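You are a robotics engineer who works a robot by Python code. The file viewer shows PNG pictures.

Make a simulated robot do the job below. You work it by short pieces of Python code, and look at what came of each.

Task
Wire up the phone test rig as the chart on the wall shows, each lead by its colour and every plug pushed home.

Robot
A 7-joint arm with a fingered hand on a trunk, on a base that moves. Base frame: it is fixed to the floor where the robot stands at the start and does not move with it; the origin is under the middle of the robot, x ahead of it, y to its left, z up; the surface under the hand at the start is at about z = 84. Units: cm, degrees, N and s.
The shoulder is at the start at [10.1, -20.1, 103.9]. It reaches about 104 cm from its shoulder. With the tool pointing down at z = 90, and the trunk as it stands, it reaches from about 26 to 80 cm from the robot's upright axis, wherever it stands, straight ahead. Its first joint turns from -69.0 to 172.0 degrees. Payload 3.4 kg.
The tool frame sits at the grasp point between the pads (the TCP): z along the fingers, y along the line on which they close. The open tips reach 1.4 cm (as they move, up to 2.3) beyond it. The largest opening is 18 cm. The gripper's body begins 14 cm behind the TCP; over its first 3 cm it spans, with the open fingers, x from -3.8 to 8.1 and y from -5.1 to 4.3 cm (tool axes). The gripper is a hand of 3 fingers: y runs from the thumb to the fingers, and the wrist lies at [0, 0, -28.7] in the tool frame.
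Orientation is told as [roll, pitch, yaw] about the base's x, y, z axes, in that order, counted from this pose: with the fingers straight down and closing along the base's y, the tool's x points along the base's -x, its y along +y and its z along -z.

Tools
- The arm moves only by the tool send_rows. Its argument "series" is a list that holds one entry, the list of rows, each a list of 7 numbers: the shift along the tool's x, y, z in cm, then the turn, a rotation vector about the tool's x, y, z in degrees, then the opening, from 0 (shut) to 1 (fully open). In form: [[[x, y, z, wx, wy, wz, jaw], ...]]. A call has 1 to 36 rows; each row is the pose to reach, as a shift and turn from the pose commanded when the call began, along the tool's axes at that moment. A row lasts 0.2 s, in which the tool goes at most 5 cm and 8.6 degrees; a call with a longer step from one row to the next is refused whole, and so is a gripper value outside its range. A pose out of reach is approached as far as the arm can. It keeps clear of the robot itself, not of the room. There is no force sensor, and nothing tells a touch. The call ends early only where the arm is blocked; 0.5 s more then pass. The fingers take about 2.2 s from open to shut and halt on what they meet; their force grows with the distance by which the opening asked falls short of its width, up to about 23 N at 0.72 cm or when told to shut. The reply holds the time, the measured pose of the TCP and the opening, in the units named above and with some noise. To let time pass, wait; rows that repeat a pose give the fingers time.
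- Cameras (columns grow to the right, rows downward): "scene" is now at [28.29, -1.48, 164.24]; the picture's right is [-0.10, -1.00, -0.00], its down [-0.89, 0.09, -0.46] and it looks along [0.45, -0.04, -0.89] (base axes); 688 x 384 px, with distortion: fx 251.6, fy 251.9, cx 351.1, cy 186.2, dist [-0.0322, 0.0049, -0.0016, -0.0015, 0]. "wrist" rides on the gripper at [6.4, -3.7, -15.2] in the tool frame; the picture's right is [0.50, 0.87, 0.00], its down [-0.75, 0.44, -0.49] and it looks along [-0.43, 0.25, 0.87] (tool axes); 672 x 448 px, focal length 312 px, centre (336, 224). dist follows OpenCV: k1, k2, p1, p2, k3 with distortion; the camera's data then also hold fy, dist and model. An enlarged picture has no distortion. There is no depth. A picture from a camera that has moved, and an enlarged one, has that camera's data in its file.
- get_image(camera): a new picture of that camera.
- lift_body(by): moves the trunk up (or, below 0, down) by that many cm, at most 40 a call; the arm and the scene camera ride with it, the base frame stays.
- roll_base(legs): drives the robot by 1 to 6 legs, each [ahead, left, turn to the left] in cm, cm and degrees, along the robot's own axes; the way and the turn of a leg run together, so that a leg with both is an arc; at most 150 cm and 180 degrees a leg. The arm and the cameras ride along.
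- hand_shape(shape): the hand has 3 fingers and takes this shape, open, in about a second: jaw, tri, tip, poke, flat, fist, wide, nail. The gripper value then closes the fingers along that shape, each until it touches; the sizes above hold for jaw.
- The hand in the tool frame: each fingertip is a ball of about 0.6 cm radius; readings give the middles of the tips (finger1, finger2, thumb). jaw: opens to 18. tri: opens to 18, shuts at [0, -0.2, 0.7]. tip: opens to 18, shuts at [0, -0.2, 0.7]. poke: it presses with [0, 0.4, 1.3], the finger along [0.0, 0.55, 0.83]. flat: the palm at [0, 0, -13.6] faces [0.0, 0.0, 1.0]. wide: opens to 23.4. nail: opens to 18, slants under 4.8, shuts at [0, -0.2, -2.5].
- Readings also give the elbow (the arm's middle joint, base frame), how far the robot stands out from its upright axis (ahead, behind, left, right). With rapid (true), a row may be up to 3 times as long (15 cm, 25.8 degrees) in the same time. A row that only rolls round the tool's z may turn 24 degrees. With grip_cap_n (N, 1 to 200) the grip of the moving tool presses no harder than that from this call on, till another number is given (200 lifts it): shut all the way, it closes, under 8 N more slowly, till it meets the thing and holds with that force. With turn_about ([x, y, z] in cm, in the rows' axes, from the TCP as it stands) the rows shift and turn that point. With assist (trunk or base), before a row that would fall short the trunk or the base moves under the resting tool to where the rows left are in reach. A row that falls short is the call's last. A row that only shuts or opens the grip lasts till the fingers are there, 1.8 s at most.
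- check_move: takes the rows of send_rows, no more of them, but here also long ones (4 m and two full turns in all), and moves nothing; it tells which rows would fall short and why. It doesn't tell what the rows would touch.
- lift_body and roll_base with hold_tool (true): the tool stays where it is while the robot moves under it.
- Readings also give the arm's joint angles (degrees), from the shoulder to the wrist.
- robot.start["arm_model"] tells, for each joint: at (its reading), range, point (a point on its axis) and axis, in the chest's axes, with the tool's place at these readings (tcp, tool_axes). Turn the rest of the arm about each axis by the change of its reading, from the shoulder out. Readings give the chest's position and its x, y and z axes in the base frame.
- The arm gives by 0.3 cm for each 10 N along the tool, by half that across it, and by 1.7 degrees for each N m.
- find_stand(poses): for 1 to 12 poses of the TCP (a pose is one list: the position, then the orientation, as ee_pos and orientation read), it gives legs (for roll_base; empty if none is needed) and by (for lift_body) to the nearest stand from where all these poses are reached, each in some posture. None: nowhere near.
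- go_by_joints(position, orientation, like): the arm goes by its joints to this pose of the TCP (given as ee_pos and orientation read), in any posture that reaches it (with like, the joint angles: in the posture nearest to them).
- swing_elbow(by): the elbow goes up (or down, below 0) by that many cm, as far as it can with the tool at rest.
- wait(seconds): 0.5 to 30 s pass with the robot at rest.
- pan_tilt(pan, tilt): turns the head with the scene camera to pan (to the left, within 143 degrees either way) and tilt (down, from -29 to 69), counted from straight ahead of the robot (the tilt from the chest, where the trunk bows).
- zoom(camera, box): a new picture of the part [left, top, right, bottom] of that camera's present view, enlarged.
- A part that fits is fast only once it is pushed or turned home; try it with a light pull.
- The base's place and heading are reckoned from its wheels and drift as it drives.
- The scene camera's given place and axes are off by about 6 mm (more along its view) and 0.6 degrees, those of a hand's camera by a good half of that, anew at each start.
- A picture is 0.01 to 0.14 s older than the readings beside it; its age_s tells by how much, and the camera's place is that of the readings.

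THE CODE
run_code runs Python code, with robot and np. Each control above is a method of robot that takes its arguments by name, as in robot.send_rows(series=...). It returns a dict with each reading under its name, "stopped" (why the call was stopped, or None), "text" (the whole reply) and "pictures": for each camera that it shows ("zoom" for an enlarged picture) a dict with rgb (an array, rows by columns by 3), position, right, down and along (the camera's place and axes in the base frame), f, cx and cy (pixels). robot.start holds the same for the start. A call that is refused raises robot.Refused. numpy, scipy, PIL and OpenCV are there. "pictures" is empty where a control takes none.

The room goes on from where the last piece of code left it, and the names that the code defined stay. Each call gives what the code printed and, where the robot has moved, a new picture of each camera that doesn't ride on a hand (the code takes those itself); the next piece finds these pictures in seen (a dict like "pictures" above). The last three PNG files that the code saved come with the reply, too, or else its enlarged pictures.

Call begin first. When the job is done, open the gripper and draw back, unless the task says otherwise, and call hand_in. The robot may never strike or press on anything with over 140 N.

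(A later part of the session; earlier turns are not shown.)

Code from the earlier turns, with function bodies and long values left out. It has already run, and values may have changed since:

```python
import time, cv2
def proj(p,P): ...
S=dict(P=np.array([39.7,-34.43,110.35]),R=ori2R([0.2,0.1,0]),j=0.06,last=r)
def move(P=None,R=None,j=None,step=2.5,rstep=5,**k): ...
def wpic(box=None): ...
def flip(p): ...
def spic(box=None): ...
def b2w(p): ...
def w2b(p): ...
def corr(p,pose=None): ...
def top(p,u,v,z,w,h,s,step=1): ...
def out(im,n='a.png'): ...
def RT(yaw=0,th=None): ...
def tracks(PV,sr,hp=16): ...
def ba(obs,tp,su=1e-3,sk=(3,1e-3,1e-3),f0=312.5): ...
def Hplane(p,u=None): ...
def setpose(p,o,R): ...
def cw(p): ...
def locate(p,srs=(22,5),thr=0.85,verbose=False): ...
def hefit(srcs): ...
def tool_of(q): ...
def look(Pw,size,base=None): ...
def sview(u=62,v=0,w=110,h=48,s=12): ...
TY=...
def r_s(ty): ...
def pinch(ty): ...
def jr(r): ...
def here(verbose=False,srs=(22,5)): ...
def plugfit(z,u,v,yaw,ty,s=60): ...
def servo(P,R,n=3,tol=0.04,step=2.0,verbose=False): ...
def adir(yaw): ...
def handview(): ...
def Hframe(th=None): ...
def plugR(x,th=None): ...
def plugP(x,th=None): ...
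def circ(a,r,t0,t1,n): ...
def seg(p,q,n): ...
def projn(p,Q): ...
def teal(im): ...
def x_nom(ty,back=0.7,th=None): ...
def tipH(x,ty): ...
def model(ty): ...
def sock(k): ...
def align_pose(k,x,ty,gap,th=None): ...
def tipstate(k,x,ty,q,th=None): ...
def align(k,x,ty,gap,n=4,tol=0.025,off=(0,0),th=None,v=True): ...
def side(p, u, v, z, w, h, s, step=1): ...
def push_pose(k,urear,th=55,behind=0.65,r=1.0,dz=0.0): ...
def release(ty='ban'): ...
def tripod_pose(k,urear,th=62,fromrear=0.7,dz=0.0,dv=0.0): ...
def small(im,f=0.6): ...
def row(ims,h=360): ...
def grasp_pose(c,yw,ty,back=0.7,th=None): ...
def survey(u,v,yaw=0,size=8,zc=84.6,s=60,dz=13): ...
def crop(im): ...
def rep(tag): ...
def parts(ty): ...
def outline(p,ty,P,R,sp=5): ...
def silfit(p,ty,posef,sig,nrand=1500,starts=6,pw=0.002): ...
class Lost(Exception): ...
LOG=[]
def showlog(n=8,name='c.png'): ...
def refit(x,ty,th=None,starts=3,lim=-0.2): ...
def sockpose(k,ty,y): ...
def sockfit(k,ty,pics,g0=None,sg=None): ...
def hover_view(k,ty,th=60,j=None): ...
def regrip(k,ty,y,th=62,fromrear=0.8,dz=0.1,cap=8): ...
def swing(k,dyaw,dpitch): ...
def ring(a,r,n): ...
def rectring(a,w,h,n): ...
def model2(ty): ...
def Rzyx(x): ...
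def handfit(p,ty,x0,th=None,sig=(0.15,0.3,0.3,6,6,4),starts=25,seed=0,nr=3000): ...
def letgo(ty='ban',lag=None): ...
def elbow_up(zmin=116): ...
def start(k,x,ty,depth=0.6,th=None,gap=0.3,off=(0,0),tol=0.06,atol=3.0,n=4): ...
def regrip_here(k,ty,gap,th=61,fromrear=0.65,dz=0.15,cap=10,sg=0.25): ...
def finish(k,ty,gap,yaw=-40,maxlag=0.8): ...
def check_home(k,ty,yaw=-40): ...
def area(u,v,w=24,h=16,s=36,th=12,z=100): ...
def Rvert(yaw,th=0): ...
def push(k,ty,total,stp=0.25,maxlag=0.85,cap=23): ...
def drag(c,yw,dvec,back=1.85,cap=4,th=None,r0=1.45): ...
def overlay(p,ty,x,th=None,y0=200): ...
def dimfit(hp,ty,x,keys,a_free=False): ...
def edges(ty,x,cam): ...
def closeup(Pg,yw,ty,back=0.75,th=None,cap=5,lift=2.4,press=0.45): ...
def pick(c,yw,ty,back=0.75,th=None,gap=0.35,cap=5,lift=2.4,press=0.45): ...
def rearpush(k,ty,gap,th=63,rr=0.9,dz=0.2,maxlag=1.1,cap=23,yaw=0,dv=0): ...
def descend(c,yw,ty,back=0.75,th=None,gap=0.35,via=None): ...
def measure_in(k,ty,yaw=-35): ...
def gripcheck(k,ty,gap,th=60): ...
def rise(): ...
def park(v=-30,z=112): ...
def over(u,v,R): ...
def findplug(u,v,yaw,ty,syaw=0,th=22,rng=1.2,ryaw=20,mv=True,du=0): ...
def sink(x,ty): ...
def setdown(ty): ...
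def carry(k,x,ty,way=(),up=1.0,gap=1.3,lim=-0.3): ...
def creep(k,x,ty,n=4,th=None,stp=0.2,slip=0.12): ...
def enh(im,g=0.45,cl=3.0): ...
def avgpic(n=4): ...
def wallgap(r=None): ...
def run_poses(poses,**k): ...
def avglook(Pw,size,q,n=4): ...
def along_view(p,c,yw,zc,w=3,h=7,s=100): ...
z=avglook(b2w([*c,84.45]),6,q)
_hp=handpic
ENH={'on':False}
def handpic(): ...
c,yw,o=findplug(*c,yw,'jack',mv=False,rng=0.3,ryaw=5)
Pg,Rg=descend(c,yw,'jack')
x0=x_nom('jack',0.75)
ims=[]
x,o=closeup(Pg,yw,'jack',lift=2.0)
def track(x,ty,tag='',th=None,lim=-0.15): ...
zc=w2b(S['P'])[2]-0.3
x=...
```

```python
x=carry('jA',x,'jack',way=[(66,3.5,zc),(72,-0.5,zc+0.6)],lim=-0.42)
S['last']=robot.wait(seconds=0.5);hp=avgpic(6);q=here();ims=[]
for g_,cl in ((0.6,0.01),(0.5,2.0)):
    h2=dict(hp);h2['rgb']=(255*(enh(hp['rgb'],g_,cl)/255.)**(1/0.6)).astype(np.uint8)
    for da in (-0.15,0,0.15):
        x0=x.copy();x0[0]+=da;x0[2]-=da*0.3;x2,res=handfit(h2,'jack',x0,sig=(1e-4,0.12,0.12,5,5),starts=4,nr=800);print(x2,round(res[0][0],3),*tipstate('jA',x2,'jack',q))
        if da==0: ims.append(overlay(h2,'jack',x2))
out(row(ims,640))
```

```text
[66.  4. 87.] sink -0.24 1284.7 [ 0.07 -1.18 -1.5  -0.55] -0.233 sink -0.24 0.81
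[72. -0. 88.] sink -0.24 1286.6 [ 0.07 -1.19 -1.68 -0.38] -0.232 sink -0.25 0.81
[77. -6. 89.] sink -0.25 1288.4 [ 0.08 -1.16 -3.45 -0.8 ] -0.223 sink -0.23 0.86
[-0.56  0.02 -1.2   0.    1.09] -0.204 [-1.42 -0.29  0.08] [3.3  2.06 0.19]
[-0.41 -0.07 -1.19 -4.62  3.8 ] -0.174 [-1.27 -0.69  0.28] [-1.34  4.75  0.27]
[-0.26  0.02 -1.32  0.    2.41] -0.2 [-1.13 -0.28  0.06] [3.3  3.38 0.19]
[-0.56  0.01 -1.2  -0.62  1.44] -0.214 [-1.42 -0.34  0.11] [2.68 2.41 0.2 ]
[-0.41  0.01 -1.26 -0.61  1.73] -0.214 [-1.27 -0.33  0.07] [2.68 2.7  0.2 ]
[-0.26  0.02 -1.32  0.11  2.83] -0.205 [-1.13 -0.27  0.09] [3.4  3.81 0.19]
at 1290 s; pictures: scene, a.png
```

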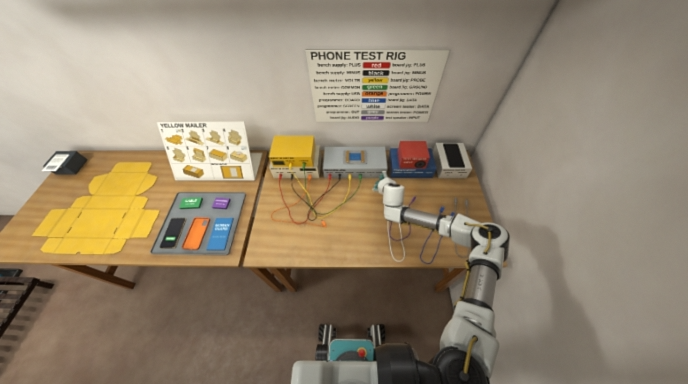

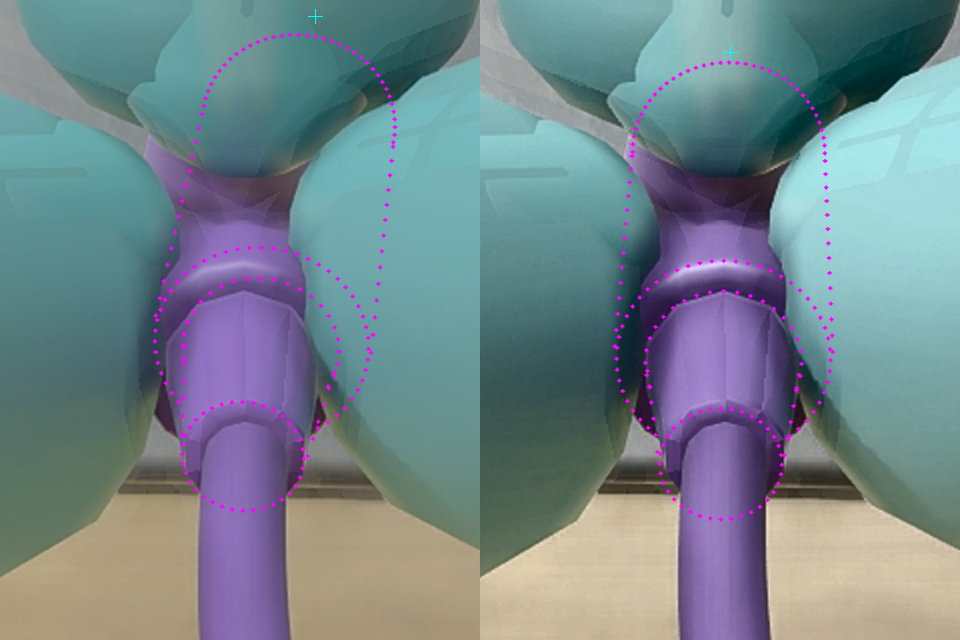

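```python
ENH['on']=True
x=np.array([-0.41,0.01,-1.26,-0.6,1.7])
def lineup(k,x,ty,gap=0.3,off=(0,0),tol=0.05,atol=3.0,n=4,th=None):
    for i in range(n+1):
        x,hp,f_=refit(x,ty,th,lim=-0.15);q=here();tip,ang=tipstate(k,x,ty,q,th);print('al',S['last']['clock'],tip,ang,x[1:],round(f_,2))
        if i==n or (np.abs(tip[1:]-off).max()<tol and abs(tip[0]+gap)<0.15 and np.abs(ang).max()<atol): break
        P,R=align_pose(k,x,ty,gap,th);P=P+b2w([0,*off]);Pm,Rm=tool_of(q)
        if np.abs(ang).max()<atol*0.6: move(S['P']+b2w(np.r_[-gap,off]-tip),step=0.5)
        else: move(S['P']+P-Pm,R@Rm.T@S['R'],step=0.5,rstep=2)
    return x,hp,tip,q
def szoom(Pw,n=4,hw=57.4):
    p=spic();a=proj(p,Pw);hh=hw*384/688;ps=[spic([a[0]-hw,a[1]-hh,a[0]+hw,a[1]+hh]) for i in range(n)];z=dict(ps[0]);z['rgb']=np.mean([a['rgb'].astype(np.float32) for a in ps],0).round().astype(np.uint8);return z
x,hp,tip,q=lineup('jA',x,'jack')
z=szoom(sock('jA'),hw=25);out(row([overlay(hp,'jack',x),enh(z['rgb'],0.7,1.5)],600))
```

```text
al 1290.0 [-1.27 -0.31  0.05] [2.91 2.38 0.2 ] [ 0.02 -1.26 -0.39  1.41] -0.22
al 1291.0 [-0.3  -0.08  0.05] [-2.28  0.03 -0.08] [ 0.06 -1.27 -2.58  1.41] -0.22
Traceback (most recent call last):
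  File "code154", line 14, in <module>
    x,hp,tip,q=lineup('jA',x,'jack')
               ~~~~~~^^^^^^^^^^^^^^^
  File "code154", line 6, in lineup
    x,hp,f_=refit(x,ty,th,lim=-0.15);q=here();tip,ang=tipstate(k,x,ty,q,th);print('al',S['last']['clock'],tip,ang,x[1:],round(f_,2))
            ~~~~~^^^^^^^^^^^^^^^^^^^
  File "code69", line 26, in refit
    if res[0][0]>lim: out(overlay(hp,ty,x2,th));showlog();raise Lost(str((res[0][0],x2)))
                                                          ^^^^^^^^^^^^^^^^^^^^^^^^^^^^^^^
Lost: (np.float64(-0.12611564966440014), array([-0.41, -0.03, -1.3 , -0.11,  2.27]))
at 1294 s; pictures: scene, a.png, c.png
```

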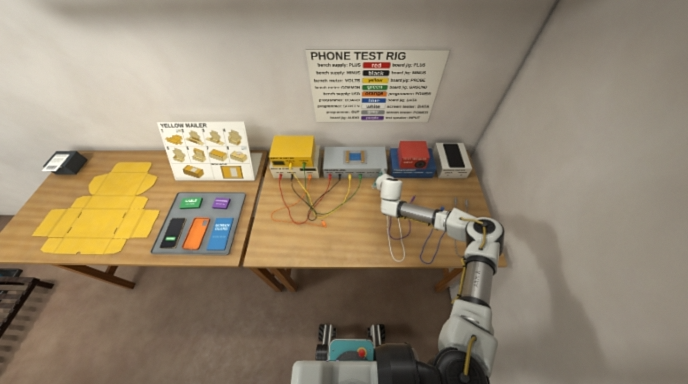

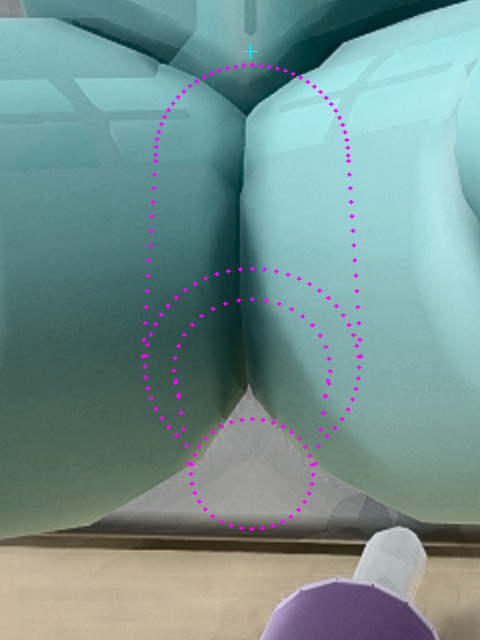

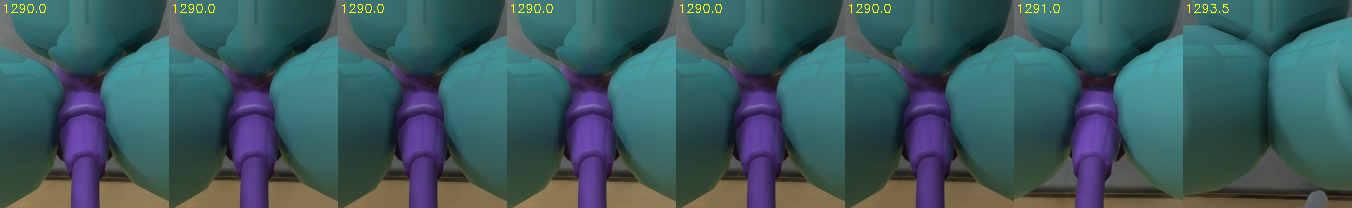

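```python
move(S['P']+b2w([-1.5,0,2]),j=jr(1.6),step=1);move(b2w([74,-5.5,94]),RT(0,30),step=2,rstep=6);S['last']=robot.wait(seconds=0.5)
q=here();z=avglook(b2w([78,-5.7,84.5]),9,q,2);out(row([flip(z)['rgb'],top(z,77.5,-5.7,84.5,9,10,45,1)],450))
```

```text
at 1297 s; pictures: scene, a.png
```

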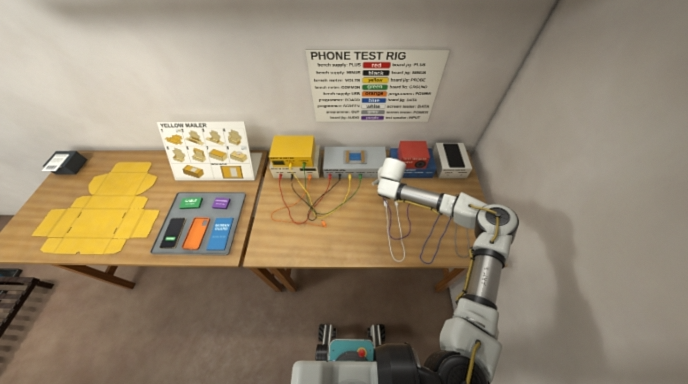

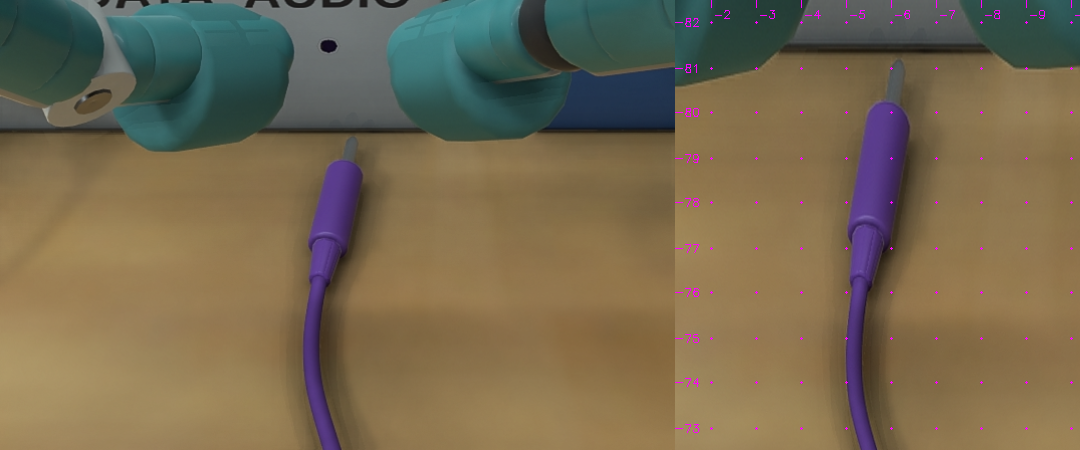

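```python
move(b2w([68,-5.5,100]),RT(0,30),step=2.5)
r=robot.hand_shape(shape='nail');S['last']=r;S['j']=1.0;print(r['fingertips'],r['gripper_width']);ims=[]
for j_ in (0.4,0.25,0.15,0.1,0.05,0.0):
    move(j=j_,grip_cap_n=5);r=S['last']=robot.wait(seconds=0.6);print(j_,r['fingertips'],r['gripper_width'])
    if j_ in (0.25,0.1,0.0): ims.append(flip(corr(wpic([186,100,486,300])))['rgb'])
z=szoom(S['P']+[0,0,3],1,hw=30)
out(np.vstack([np.hstack(ims[:2]),np.hstack([ims[2],cv2.resize(z['rgb'],(672,448))])]))
```

```text
[[8.25, 4.74, 0.74], [-8.26, 4.8, 0.82], [-0.01, -9.58, 0.73]] 17.92
0.4 [[3.59, 2.14, 0.85], [-3.75, 2.12, 0.71], [0.07, -4.23, 0.84]] 7.22
0.25 [[2.49, 1.37, -2.5], [-2.46, 1.47, -2.51], [0.02, -2.92, -2.49]] 4.51
0.15 [[1.68, 0.96, -2.39], [-1.72, 1.05, -2.57], [-0.05, -1.98, -2.53]] 2.62
0.1 [[1.28, 0.67, -2.49], [-1.31, 0.67, -2.49], [0.06, -1.54, -2.51]] 1.74
0.05 [[0.87, 0.58, -2.5], [-0.91, 0.49, -2.53], [-0.02, -1.15, -2.56]] 0.93
0.0 [[0.52, 0.29, -2.49], [-0.49, 0.25, -2.4], [-0.02, -0.5, -2.49]] 0.0
at 1312 s; pictures: scene, a.png
```

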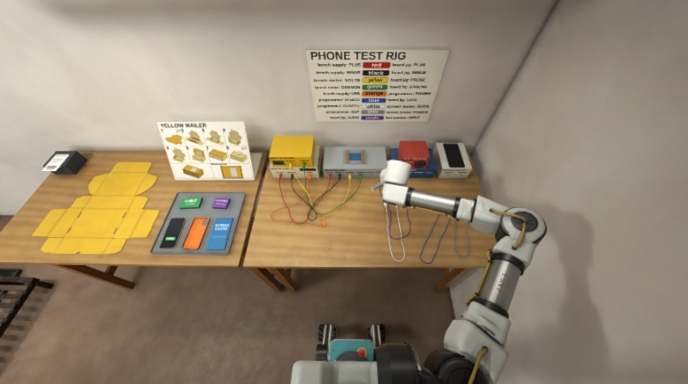

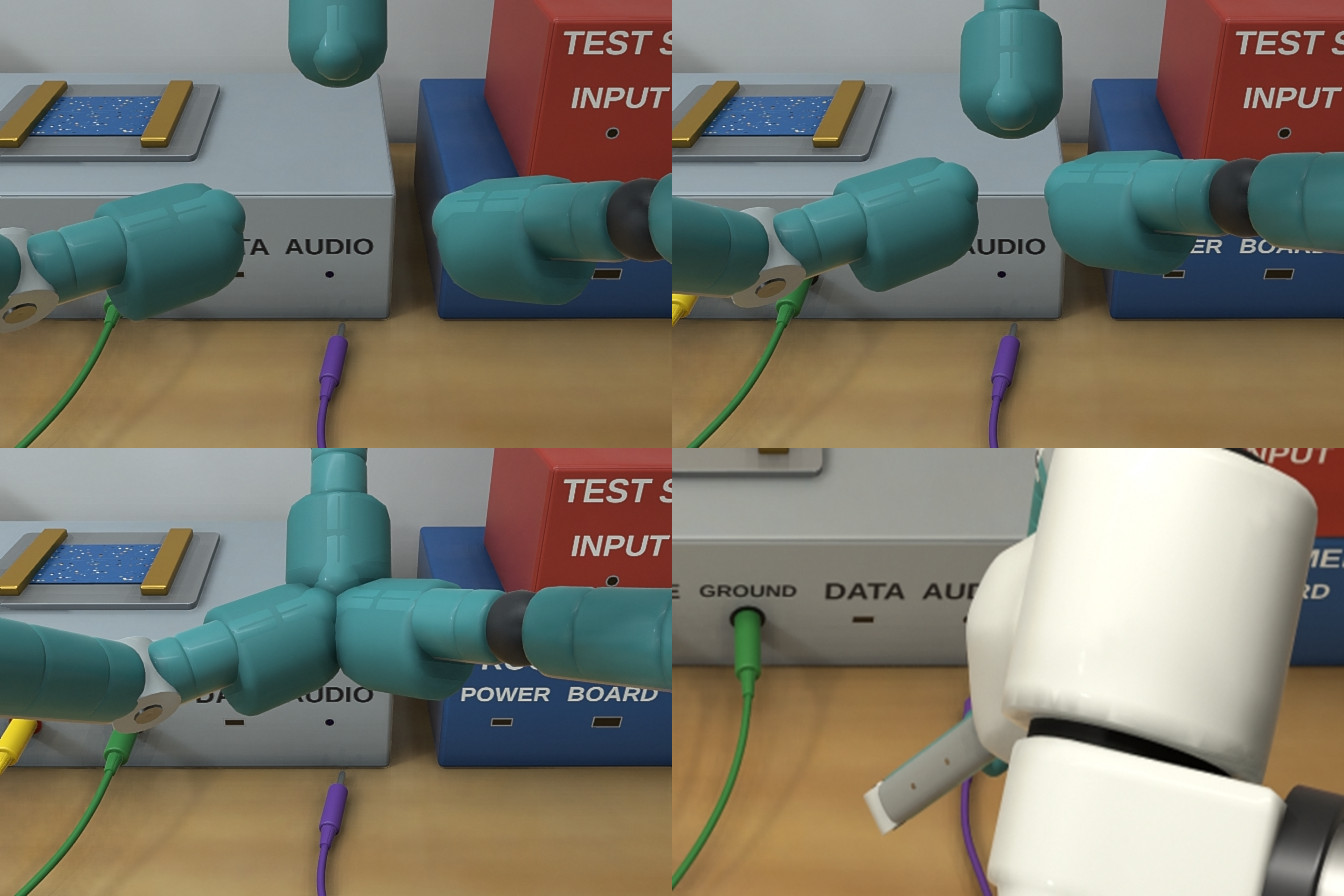

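```python
r=robot.hand_shape(shape='tip');S['last']=r;S['j']=1.0
move(j=jr(1.8),grip_cap_n=5)
move(b2w([74,-5.5,94]),RT(0,30),step=2,rstep=6);S['last']=robot.wait(seconds=0.5)
c,yw,o=findplug(78.6,-5.75,-8,'jack',mv=False,rng=0.5,ryaw=8)
Pg,Rg=descend(c,yw,'jack')
x0=x_nom('jack',0.75);x0[2]-=0.55;hp=handpic();xo,res=handfit(hp,'jack',x0,sig=(1e-4,0.2,0.15,5,1.5,1),starts=4,nr=1000);print('open',xo-x0,round(res[0][0],3))
assert res[0][0]<-0.25 and abs(xo[1])<0.2
move(S['P']+b2w([0,xo[1]*0.8,0]))
x,o2=closeup(Pg+b2w([0,xo[1]*0.8,0]),yw,'jack',lift=2.6,cap=2.5);print('sink',sink(x,'jack'));out(row([o,o2],448));showlog(5)
```

```text
plug [78.54 -5.72] -9.9 -0.389
open [-0.    0.03 -0.08 -0.02  0.3 ] -0.478
closed [-0.05 -0.14 -0.13] [[0.89, 0.62, 0.55], [-0.75, 0.31, 0.55], [0.03, -0.96, 0.65]] 1.24
lifted 1331.9 x [-0.42  0.01 -1.17  1.76  0.47] -0.262 [[0.89, 0.62, 0.55], [-0.7, 0.34, 0.62], [0.01, -1.1, 0.66]] 1.13
sink -0.2256723528909863
at 1332 s; pictures: scene, a.png, c.png
```

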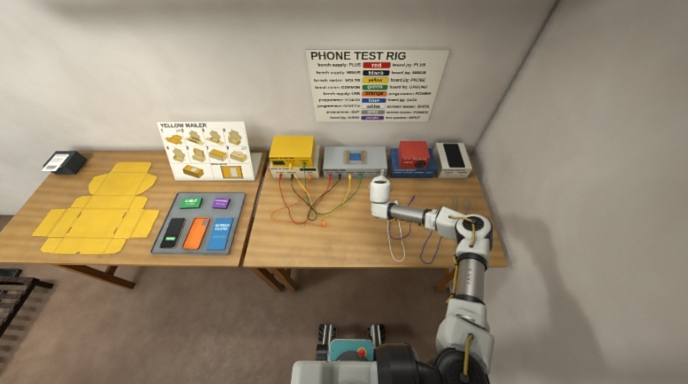

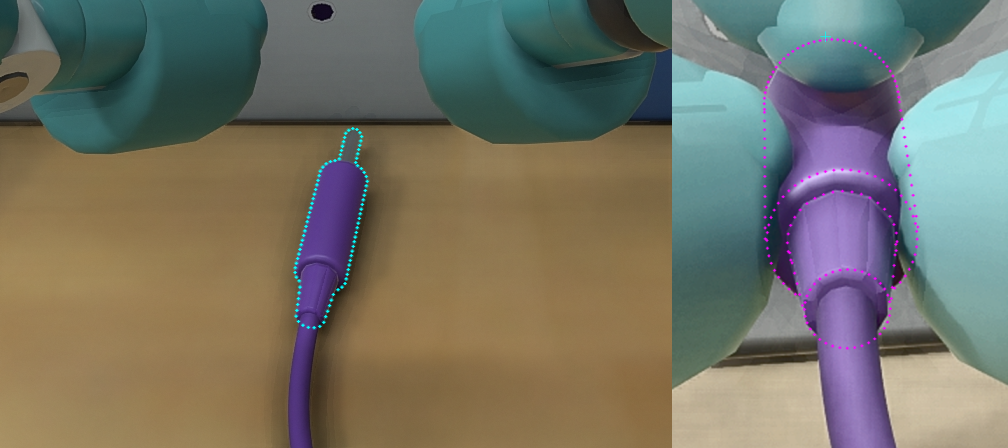

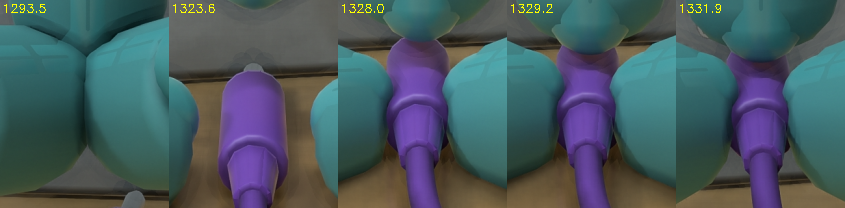

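```python
def goin(k,x,ty,tip,q,depth=0.6,off=(0,0),th=None):
    d0=tip[0];P0=tool_of(q)[0];C0=S['P'].copy();ims=[]
    move(S['P']+b2w([0.02-d0,*((np.array(off)-tip[1:])*0.8)]),step=0.35)
    x,hp,f_=refit(x,ty,th,lim=-0.15);q=here();tip,ang=tipstate(k,x,ty,q,th);d=d0+w2b(tool_of(q)[0]-P0)[0];print(' d',round(d,2),'tip',tip[1:],'ang',ang,'x',x[1:],round(f_,2))
    move(S['P']+b2w([depth-d,*(np.clip(np.array(off)-tip[1:],-.1,.1)*0.8)]),step=0.3)
    x,hp,f_=refit(x,ty,th,lim=0);q=here();tip,ang=tipstate(k,x,ty,q,th);d=d0+w2b(tool_of(q)[0]-P0)[0];lag=w2b(S['P']-C0-tool_of(q)[0]+P0)
    print(' d',round(d,2),'tip',tip[1:],'ang',ang,'x',x[1:],'lag',lag,round(f_,2),S['last']['gripper_width'])
    return x,d,overlay(hp,ty,x,th)
x,hp,tip,q=lineup('jA',x,'jack',n=3,atol=3.5);o1=overlay(hp,'jack',x)
x,d,o2=goin('jA',x,'jack',tip,q,depth=0.6)
out(row([o1,o2],560));showlog(7)
```

```text
al 1331.9 [-0.69 -0.61 -0.04] [-8.1   0.4  -0.28] [ 0.01 -1.17  1.77  0.41] -0.26
al 1333.3 [-0.35 -0.02  0.03] [-1.    1.43 -0.07] [ 0.03 -1.22  1.17  1.61] -0.28
 d 0.03 tip [-0.09  0.06] ang [-1.31  1.71 -0.17] x [ 0.04 -1.21  0.64  1.92] -0.27
 d 0.59 tip [-0.15 -0.14] ang [-3.01  2.04 -0.14] x [-0.03 -1.34 -1.11  2.22] lag [0.   0.02 0.02] -0.14 0.92
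at 1336 s; pictures: scene, a.png, c.png
```

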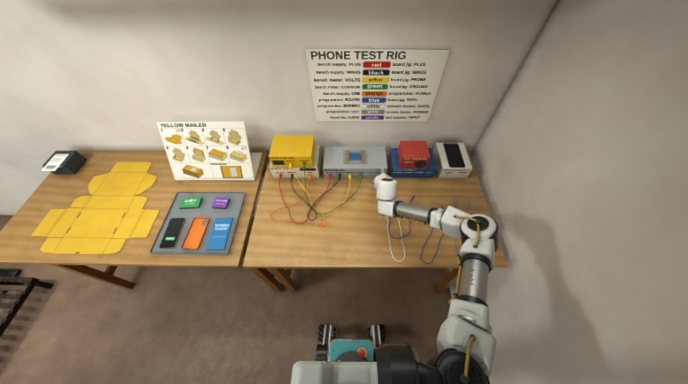

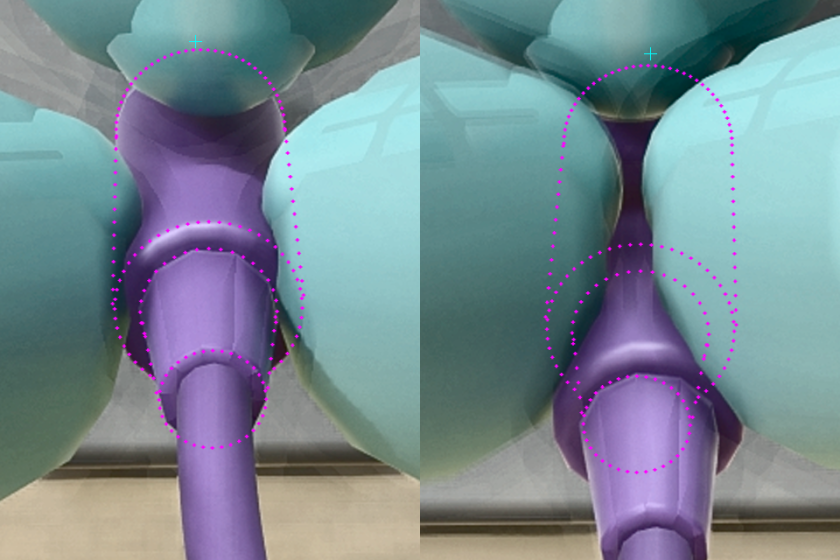

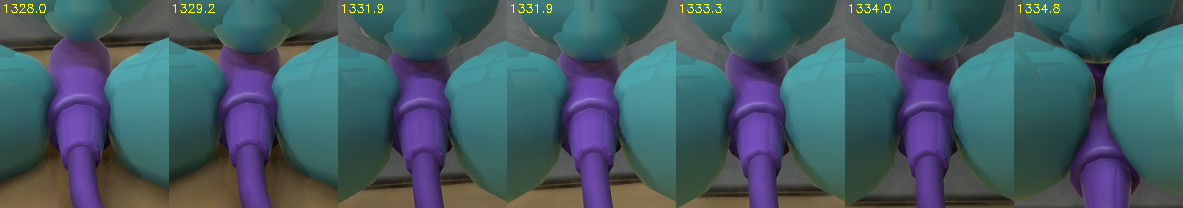

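```python
handpic();move(j=jr(1.7),grip_cap_n=5);S['last']=robot.wait(seconds=0.5);hp=handpic();out(hp['rgb']);showlog(4)
```

```text
at 1337 s; pictures: scene, a.png, c.png
```

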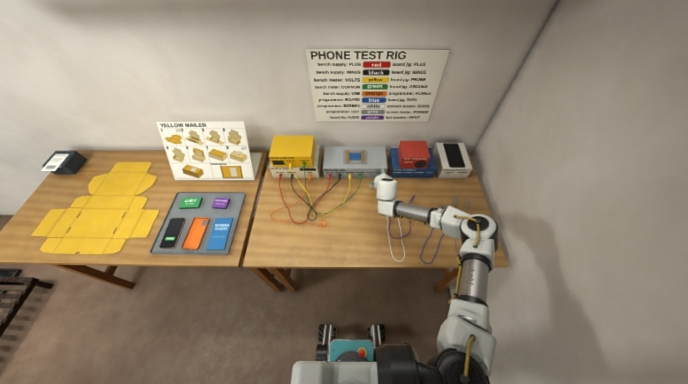

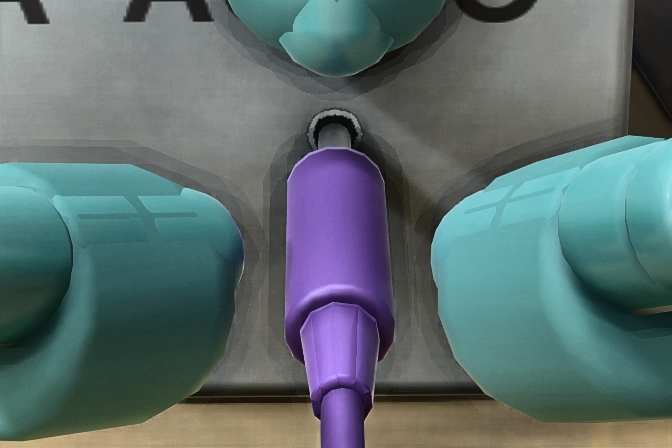

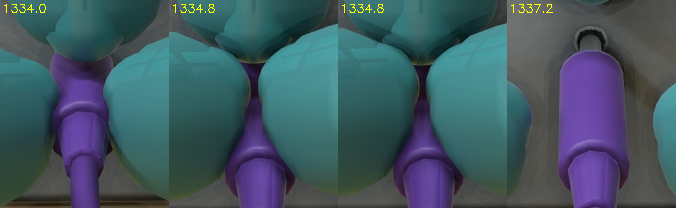

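```python
move(S['P']+b2w([-0.3,0,1.5]),step=0.5);move(S['P']+b2w([-1,0,3]),step=1.2)
y,os_=measure_in('jA','jack',yaw=-30)
out(row([enh(o,0.7,1.5) for o in os_],448));print(wallgap())
```

```text
in socket: gap,yaw,pitch [ 1.1  -1.18  9.33] -0.393
22.836488828783246
at 1345 s; pictures: scene, a.png
```

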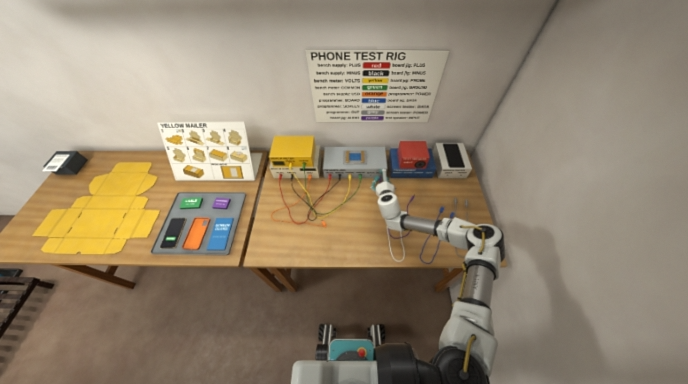

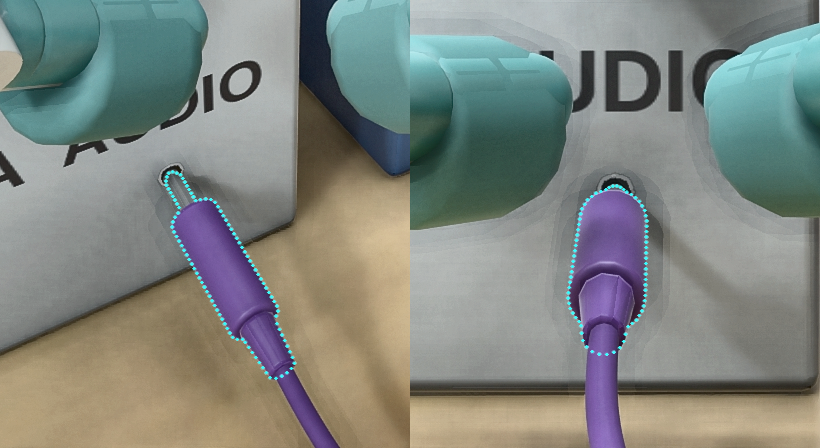

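```python
regrip('jA','jack',y,th=62,fromrear=0.65,dz=0.2,cap=8);swing('jA',y[1],y[2]*0.7)
move(S['P']+b2w([0.1,0,0.1]),step=0.3)
x,o=gripcheck('jA','jack',y[0]-0.1,th=62);out(o);showlog(5)
```

```text
regrip [0.02 0.09 0.05] [[0.67, 0.47, 0.66], [-0.89, 0.48, 0.71], [0.06, -1.12, 0.71]] 0.92
gripcheck tip [ 0.39 -0.    0.03] ang [1.86 1.11 0.26] -0.3 [[0.65, 0.39, 0.68], [-0.79, 0.55, 0.65], [0.06, -1.12, 0.71]]
at 1354 s; pictures: scene, a.png, c.png
```

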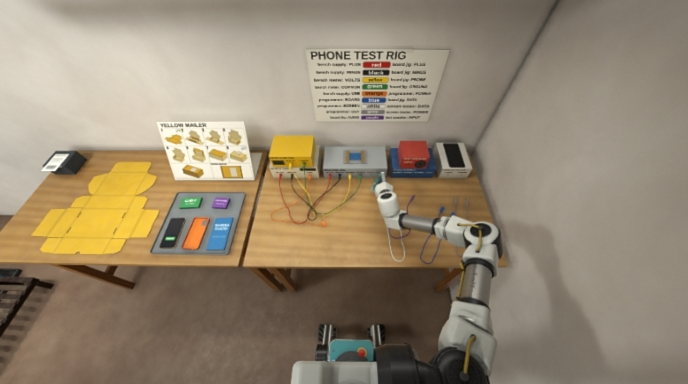

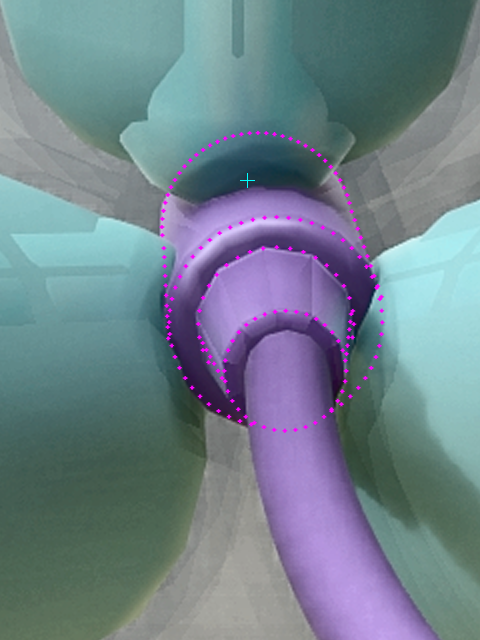

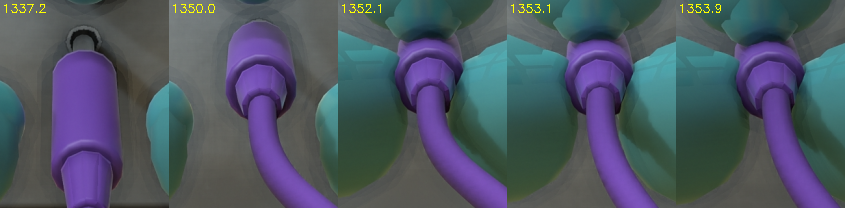

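```python
g,o=finish('jA','jack',y[0]-0.1,-30,maxlag=0.85);out(enh(o,0.7,1.5));showlog(9)
```

```text
push adv,lag [(0.1, 0.15), (0.23, 0.27), (0.54, 0.21), (0.61, 0.39), (0.81, 0.44), (1.14, 0.36), (1.28, 0.47), (1.33, 0.67)] side [ 0.1  -0.02] [[0.71, 0.27, 0.68], [-0.6, 0.28, 0.45], [0.02, -1.13, 0.59]]
jA gap -0.03 0.39
at 1371 s; pictures: scene, a.png, c.png
```

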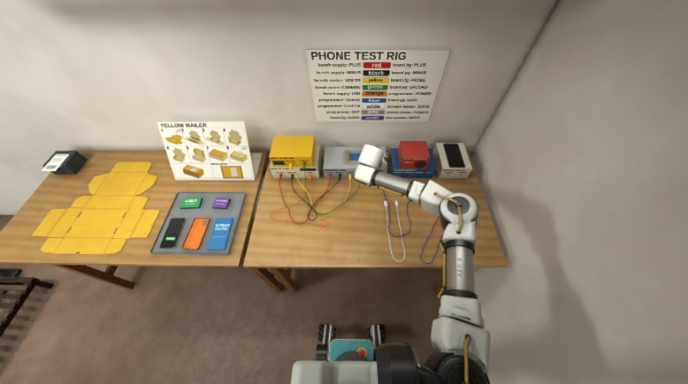

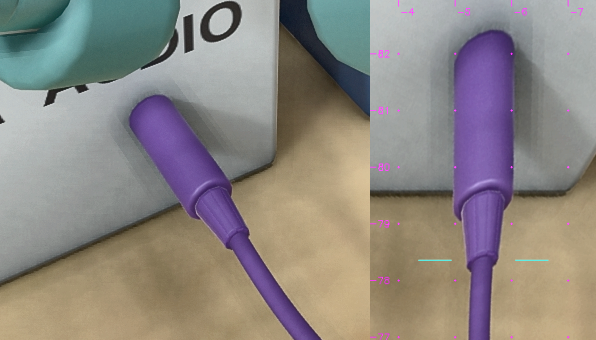

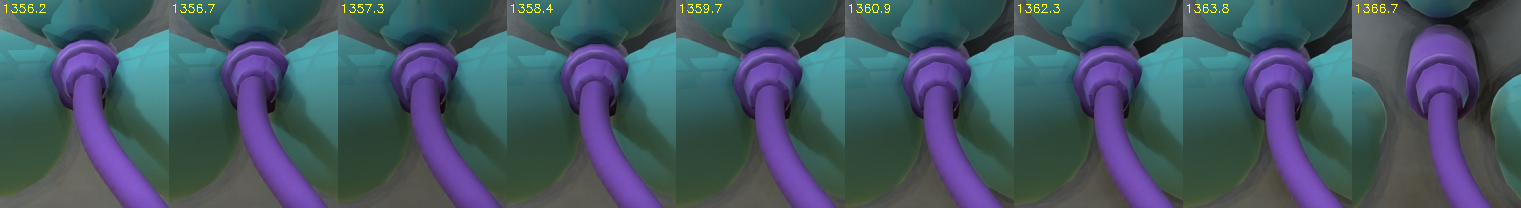

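```python
im=area(65,-13,w=26,h=18,s=34)
c,yw,o=findplug(66.66,-12.64,2,'C');q=here();z=avglook(b2w([*c,84.35]),6,q);z['rgb']=enh(z['rgb'],0.9,1.5)
out(row([im,along_view(z,c,yw,84.33,3,7,100)],612))
```

```text
plug [ 66.66 -12.64] 2.2 -0.509
at 1375 s; pictures: scene, a.png
```

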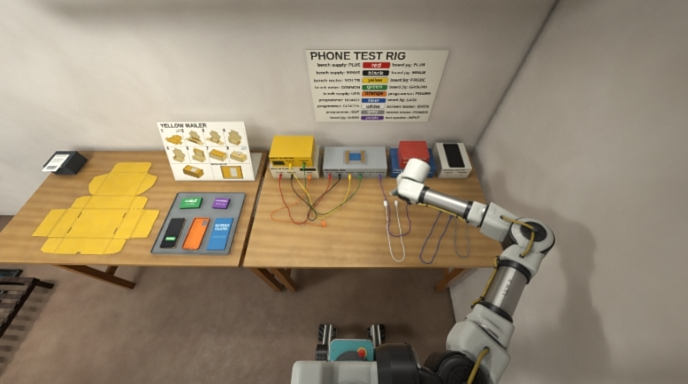

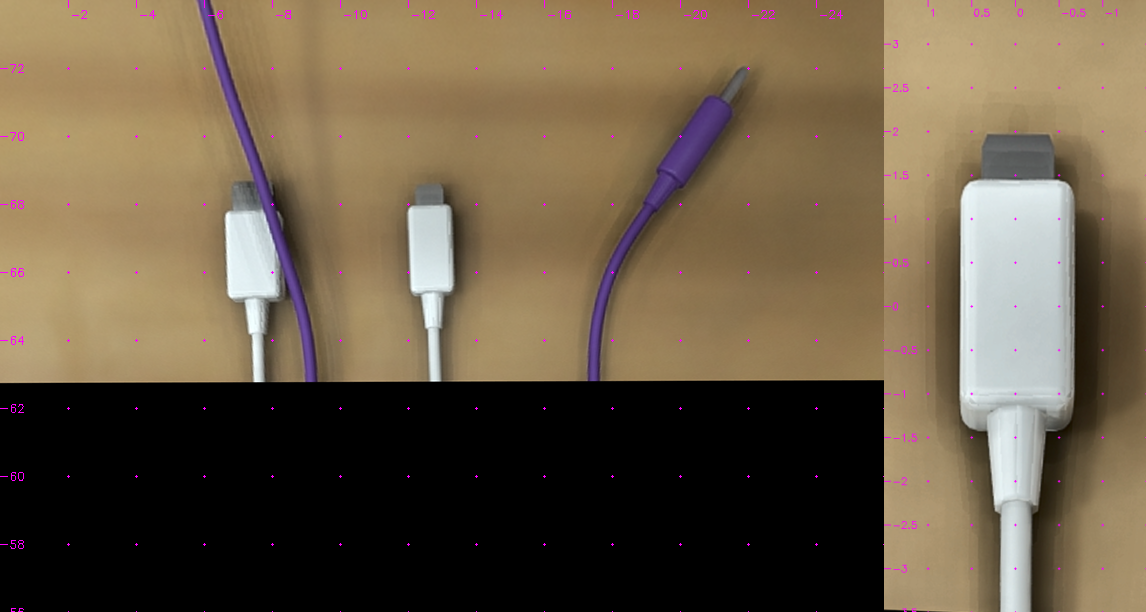

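```python
TY['C'].update(w=1.27,h=0.68,r1=0.33,r2=0.25);TY['C'].pop('m2',None);ENH['on']=False
c,yw,o=findplug(*c,yw,'C',mv=False,rng=0.3,ryaw=4)
Pg,Rg=descend(c,yw,'C')
x0=x_nom('C',0.75);x0[2]-=0.55;hp=avgpic(4);xo,res=handfit(hp,'C',x0,sig=(1e-4,0.2,0.15,5,1.5,1),starts=4,nr=1000);print('open',xo-x0,round(res[0][0],3))
xo=dimfit(hp,'C',xo,['w','h','r1','r2']);out(overlay(hp,'C',xo))
```

```text
plug [ 66.66 -12.66] 2.0 -0.594
open [-0.    0.08 -0.01  0.15  0.43  0.13] -0.424
{'w': np.float64(1.295), 'h': np.float64(0.705), 'r1': np.float64(0.344), 'r2': np.float64(0.257)} [-0.56  0.08 -1.83  0.25  0.43  0.13] -0.465
at 1382 s; pictures: scene, a.png
```

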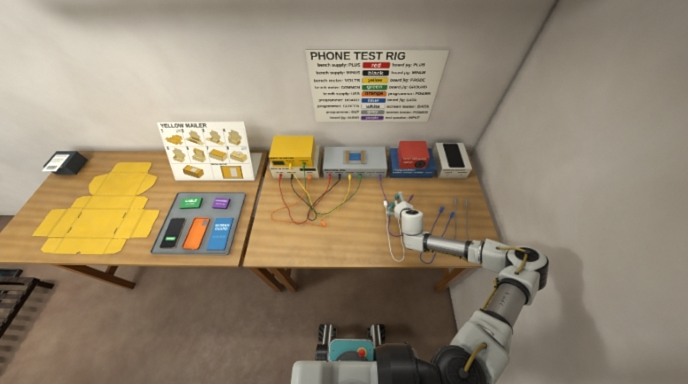

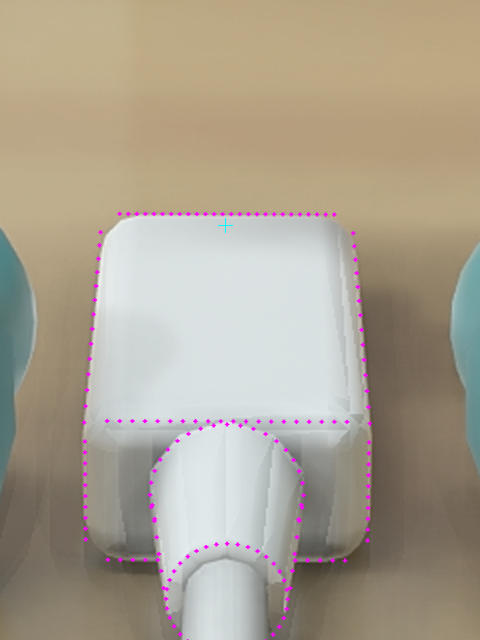

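```python
move(S['P']+0.07*adir(yw+90))
x,o=closeup(Pg+0.07*adir(yw+90),yw,'C',lift=1.9,cap=3.5);print('sink',sink(x,'C'));out(o);showlog(4)
```

```text
closed [-0.13 -0.12 -0.12] [[1.08, 0.76, 0.66], [-0.6, 0.2, 0.61], [0.04, -1.2, 0.61]] 1.48
lifted 1389.9 x [-0.38  0.05 -1.3   0.71  0.15  3.69] -0.334 [[1.13, 0.65, 0.54], [-0.73, 0.42, 0.55], [-0.06, -1.26, 0.68]] 1.48
sink -0.2894520479978775
at 1390 s; pictures: scene, a.png, c.png
```

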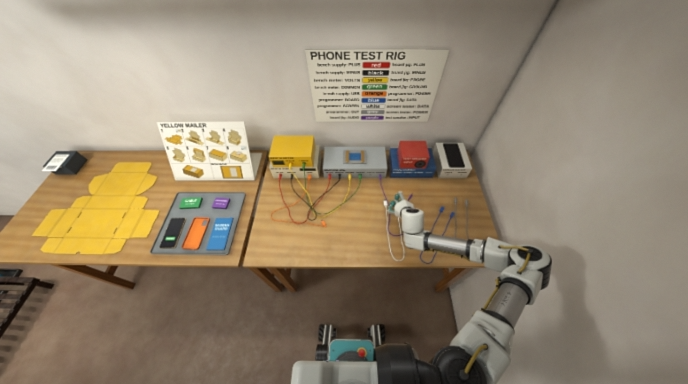

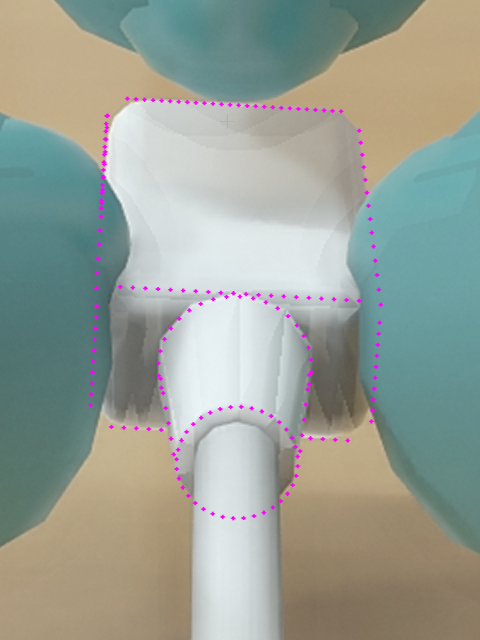

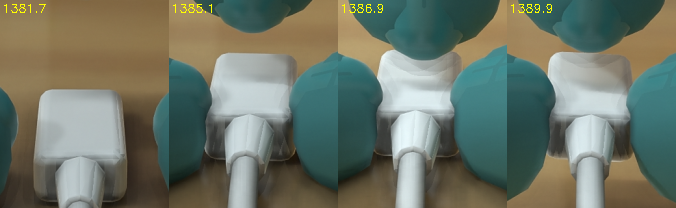

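```python
zc=w2b(S['P'])[2];print(zc,wallgap())
for w_ in ((62,-18),(64,-26),(69,-33)):
    move(b2w([*w_,zc]),RT(0),step=1.2,rstep=4);x=track(x,'C',str(w_));print(round(wallgap(),1),S['last']['elbow'])
    if sink(x,'C')<-0.5: setdown('C')
    if wallgap()<8: break
showlog(4)
```

```text
87.52167917507563 13.936488828783247
(62, -18) 1394.2 [ 0.04 -1.32  1.02  0.87  2.84] -0.345 sink -0.31 1.49
10.2 [14.28, -45.23, 120.79]
(64, -26) 1396.1 [ 0.05 -1.32 -0.55  0.74  1.22] -0.332 sink -0.31 1.49
8.3 [11.42, -46.66, 122.22]
(69, -33) 1398.7 [ 0.05 -1.33 -1.56  1.1   1.48] -0.318 sink -0.32 1.49
9.0 [12.71, -46.36, 123.12]
at 1399 s; pictures: scene, c.png
```

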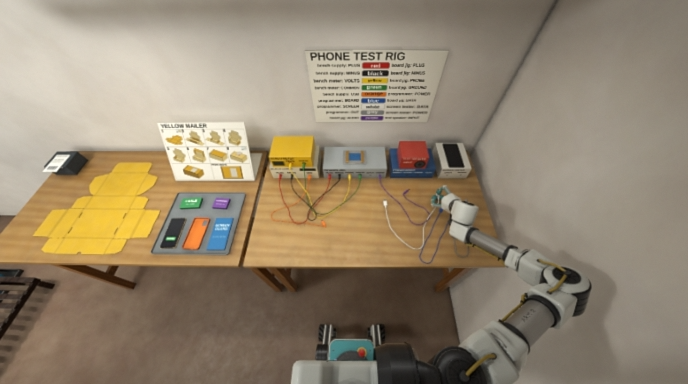

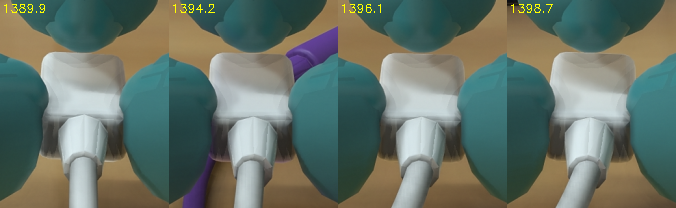

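```python
x=carry('tD',x,'C',way=[],up=0.0,gap=1.2,lim=-0.5);print(wallgap())
x,hp,tip,q=lineup('tD',x,'C',n=4,atol=2.0,tol=0.04);o1=overlay(hp,'C',x);print(q.get('n'),q.get('e'),wallgap())
z=szoom(sock('tD'),hw=20);out(row([o1,enh(z['rgb'],0.8,1.2)],560))
```

```text
[ 78. -40.  88.] sink -0.32 1402.8 [ 0.07 -1.38 -3.62  2.37 -1.78] -0.275 sink -0.35 1.45
13.637544527449805
al 1405.4 [-1.19 -0.42 -0.02] [-0.8   0.57 -0.47] [ 0.07 -1.35 -4.4   2.89 -2.28] -0.28
al 1408.8 [-0.34  0.    0.12] [-1.36  1.87  0.56] [ 0.08 -1.37 -4.91  4.21 -1.21] -0.28
al 1410.9 [-0.3   0.06 -0.  ] [0.38 0.4  0.61] [ 0.07 -1.39 -4.22  4.41 -0.8 ] -0.28
al 1412.3 [-0.27 -0.08  0.07] [-0.14  1.31  1.26] [ 0.07 -1.39 -4.71  5.32 -0.12] -0.29
al 1415.0 [-0.34 -0.01  0.  ] [-0.08  1.46  2.52] [ 0.08 -1.47 -5.2   7.06  2.58] -0.26
85 0.03623656499996366 15.136488828783243
at 1417 s; pictures: scene, a.png
```

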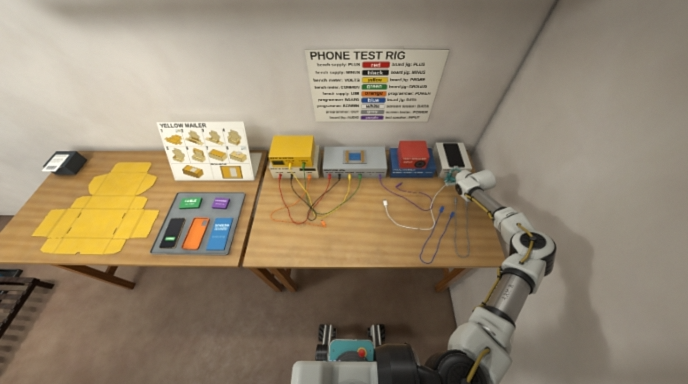

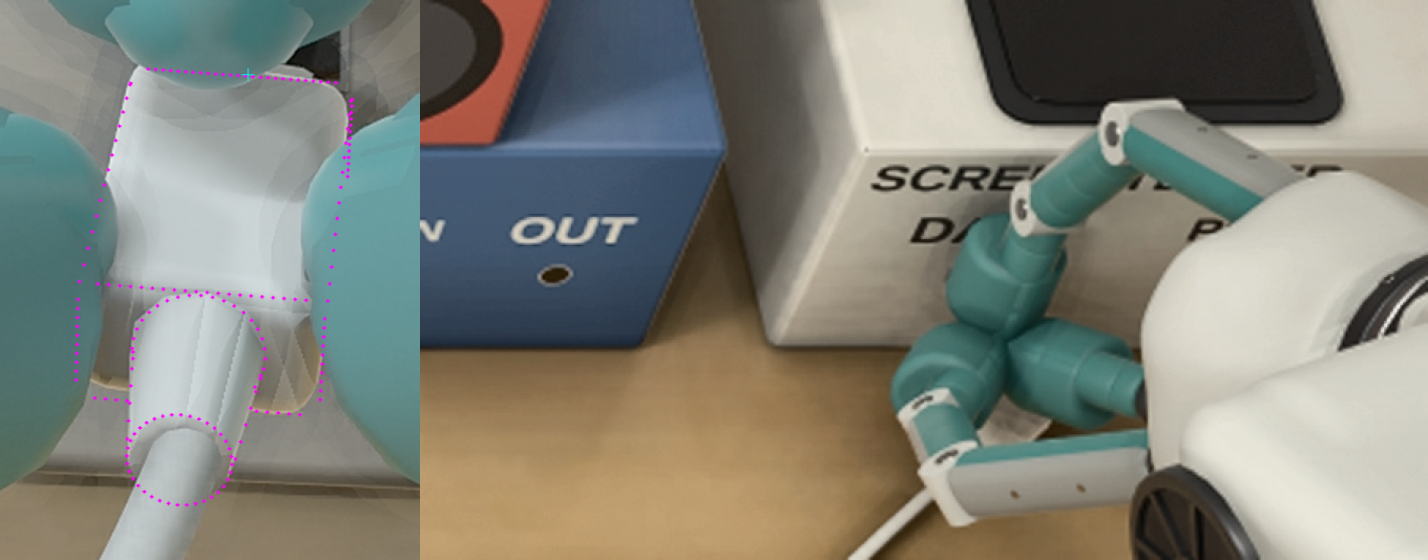

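```python
move(S['P']+b2w([-1.5,0,2]),j=jr(1.8),step=1,grip_cap_n=5);move(b2w([74,-39,95]),RT(0,30),step=2,rstep=6);S['last']=robot.wait(seconds=0.5)
q=here();z=avglook(b2w([78,-40,84.5]),10,q,2);out(row([sview(u=60,v=-22,w=60,h=48,s=13),top(z,77.5,-40,84.5,10,10,45,1)],620));print(wallgap())
```

```text
12.836488828783246
at 1421 s; pictures: scene, a.png
```

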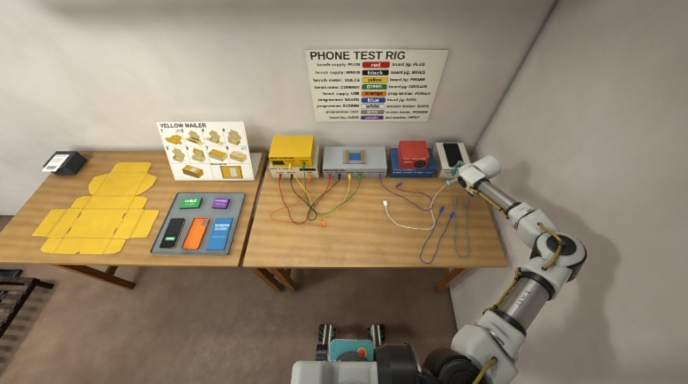

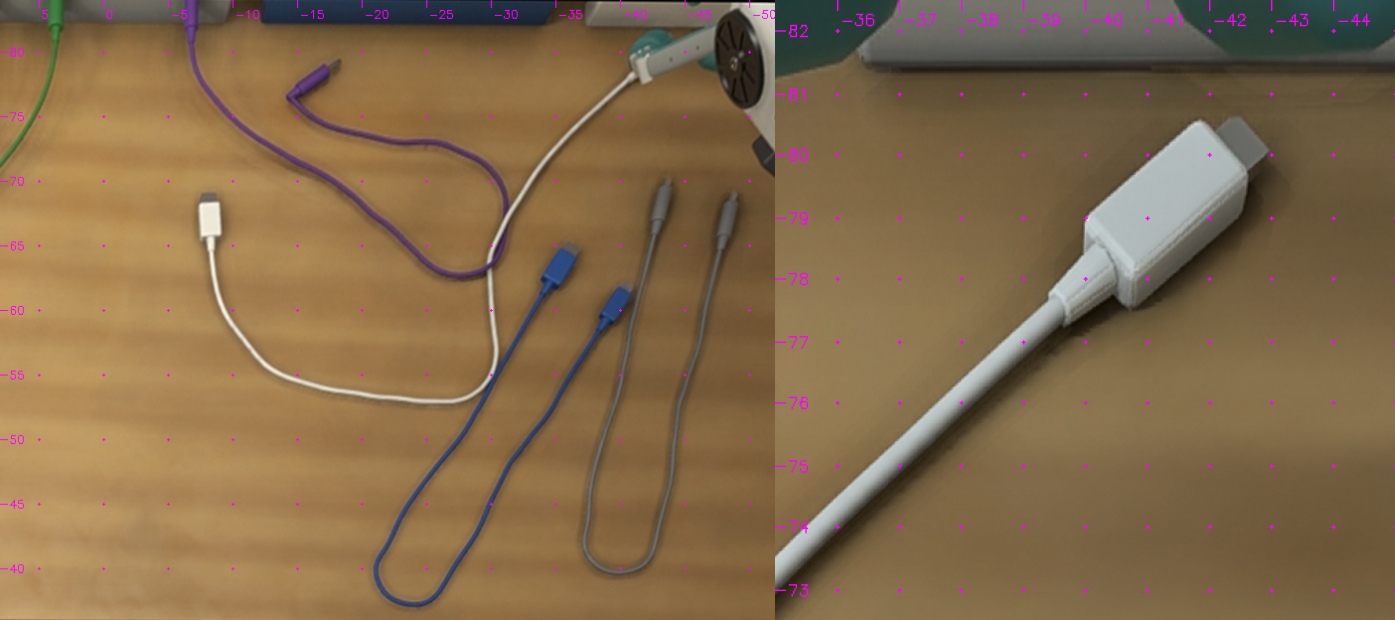

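```python
def refit(x,ty,th=None,starts=2,lim=-0.2):
    hp=handpic();a=x[0];x2,res=handfit(hp,ty,x,th,sig=(1e-4,0.12,0.12,5,5,3),starts=starts,nr=400);x2[0]=a
    if res[0][0]>lim: out(overlay(hp,ty,x2,th));showlog();raise Lost(str((res[0][0],x2)))
    return x2,hp,res[0][0]
c,yw,o=findplug(66.6,-7.5,0,'A')
x,o2=pick(c,yw,'A',cap=6,lift=2.0);print(sink(x,'A'));out(row([o,o2],448));showlog(4)
```

```text
plug [66.53 -7.41] 3.6 -0.566
open [-0.   -0.08 -0.07  0.05  0.02 -0.12] -0.482
closed [ 0.08 -0.11 -0.14] [[1.06, 0.94, 0.65], [-0.39, 0.28, 0.4], [0.0, -1.36, 0.54]] 1.62
lifted 1441.5 x [-0.65  0.01 -1.31  2.46 -0.02 -0.5 ] -0.363 [[1.28, 0.7, 0.67], [-0.81, 0.52, 0.5], [0.03, -1.33, 0.7]] 1.81
-0.24419373833104996
at 1442 s; pictures: scene, a.png, c.png
```

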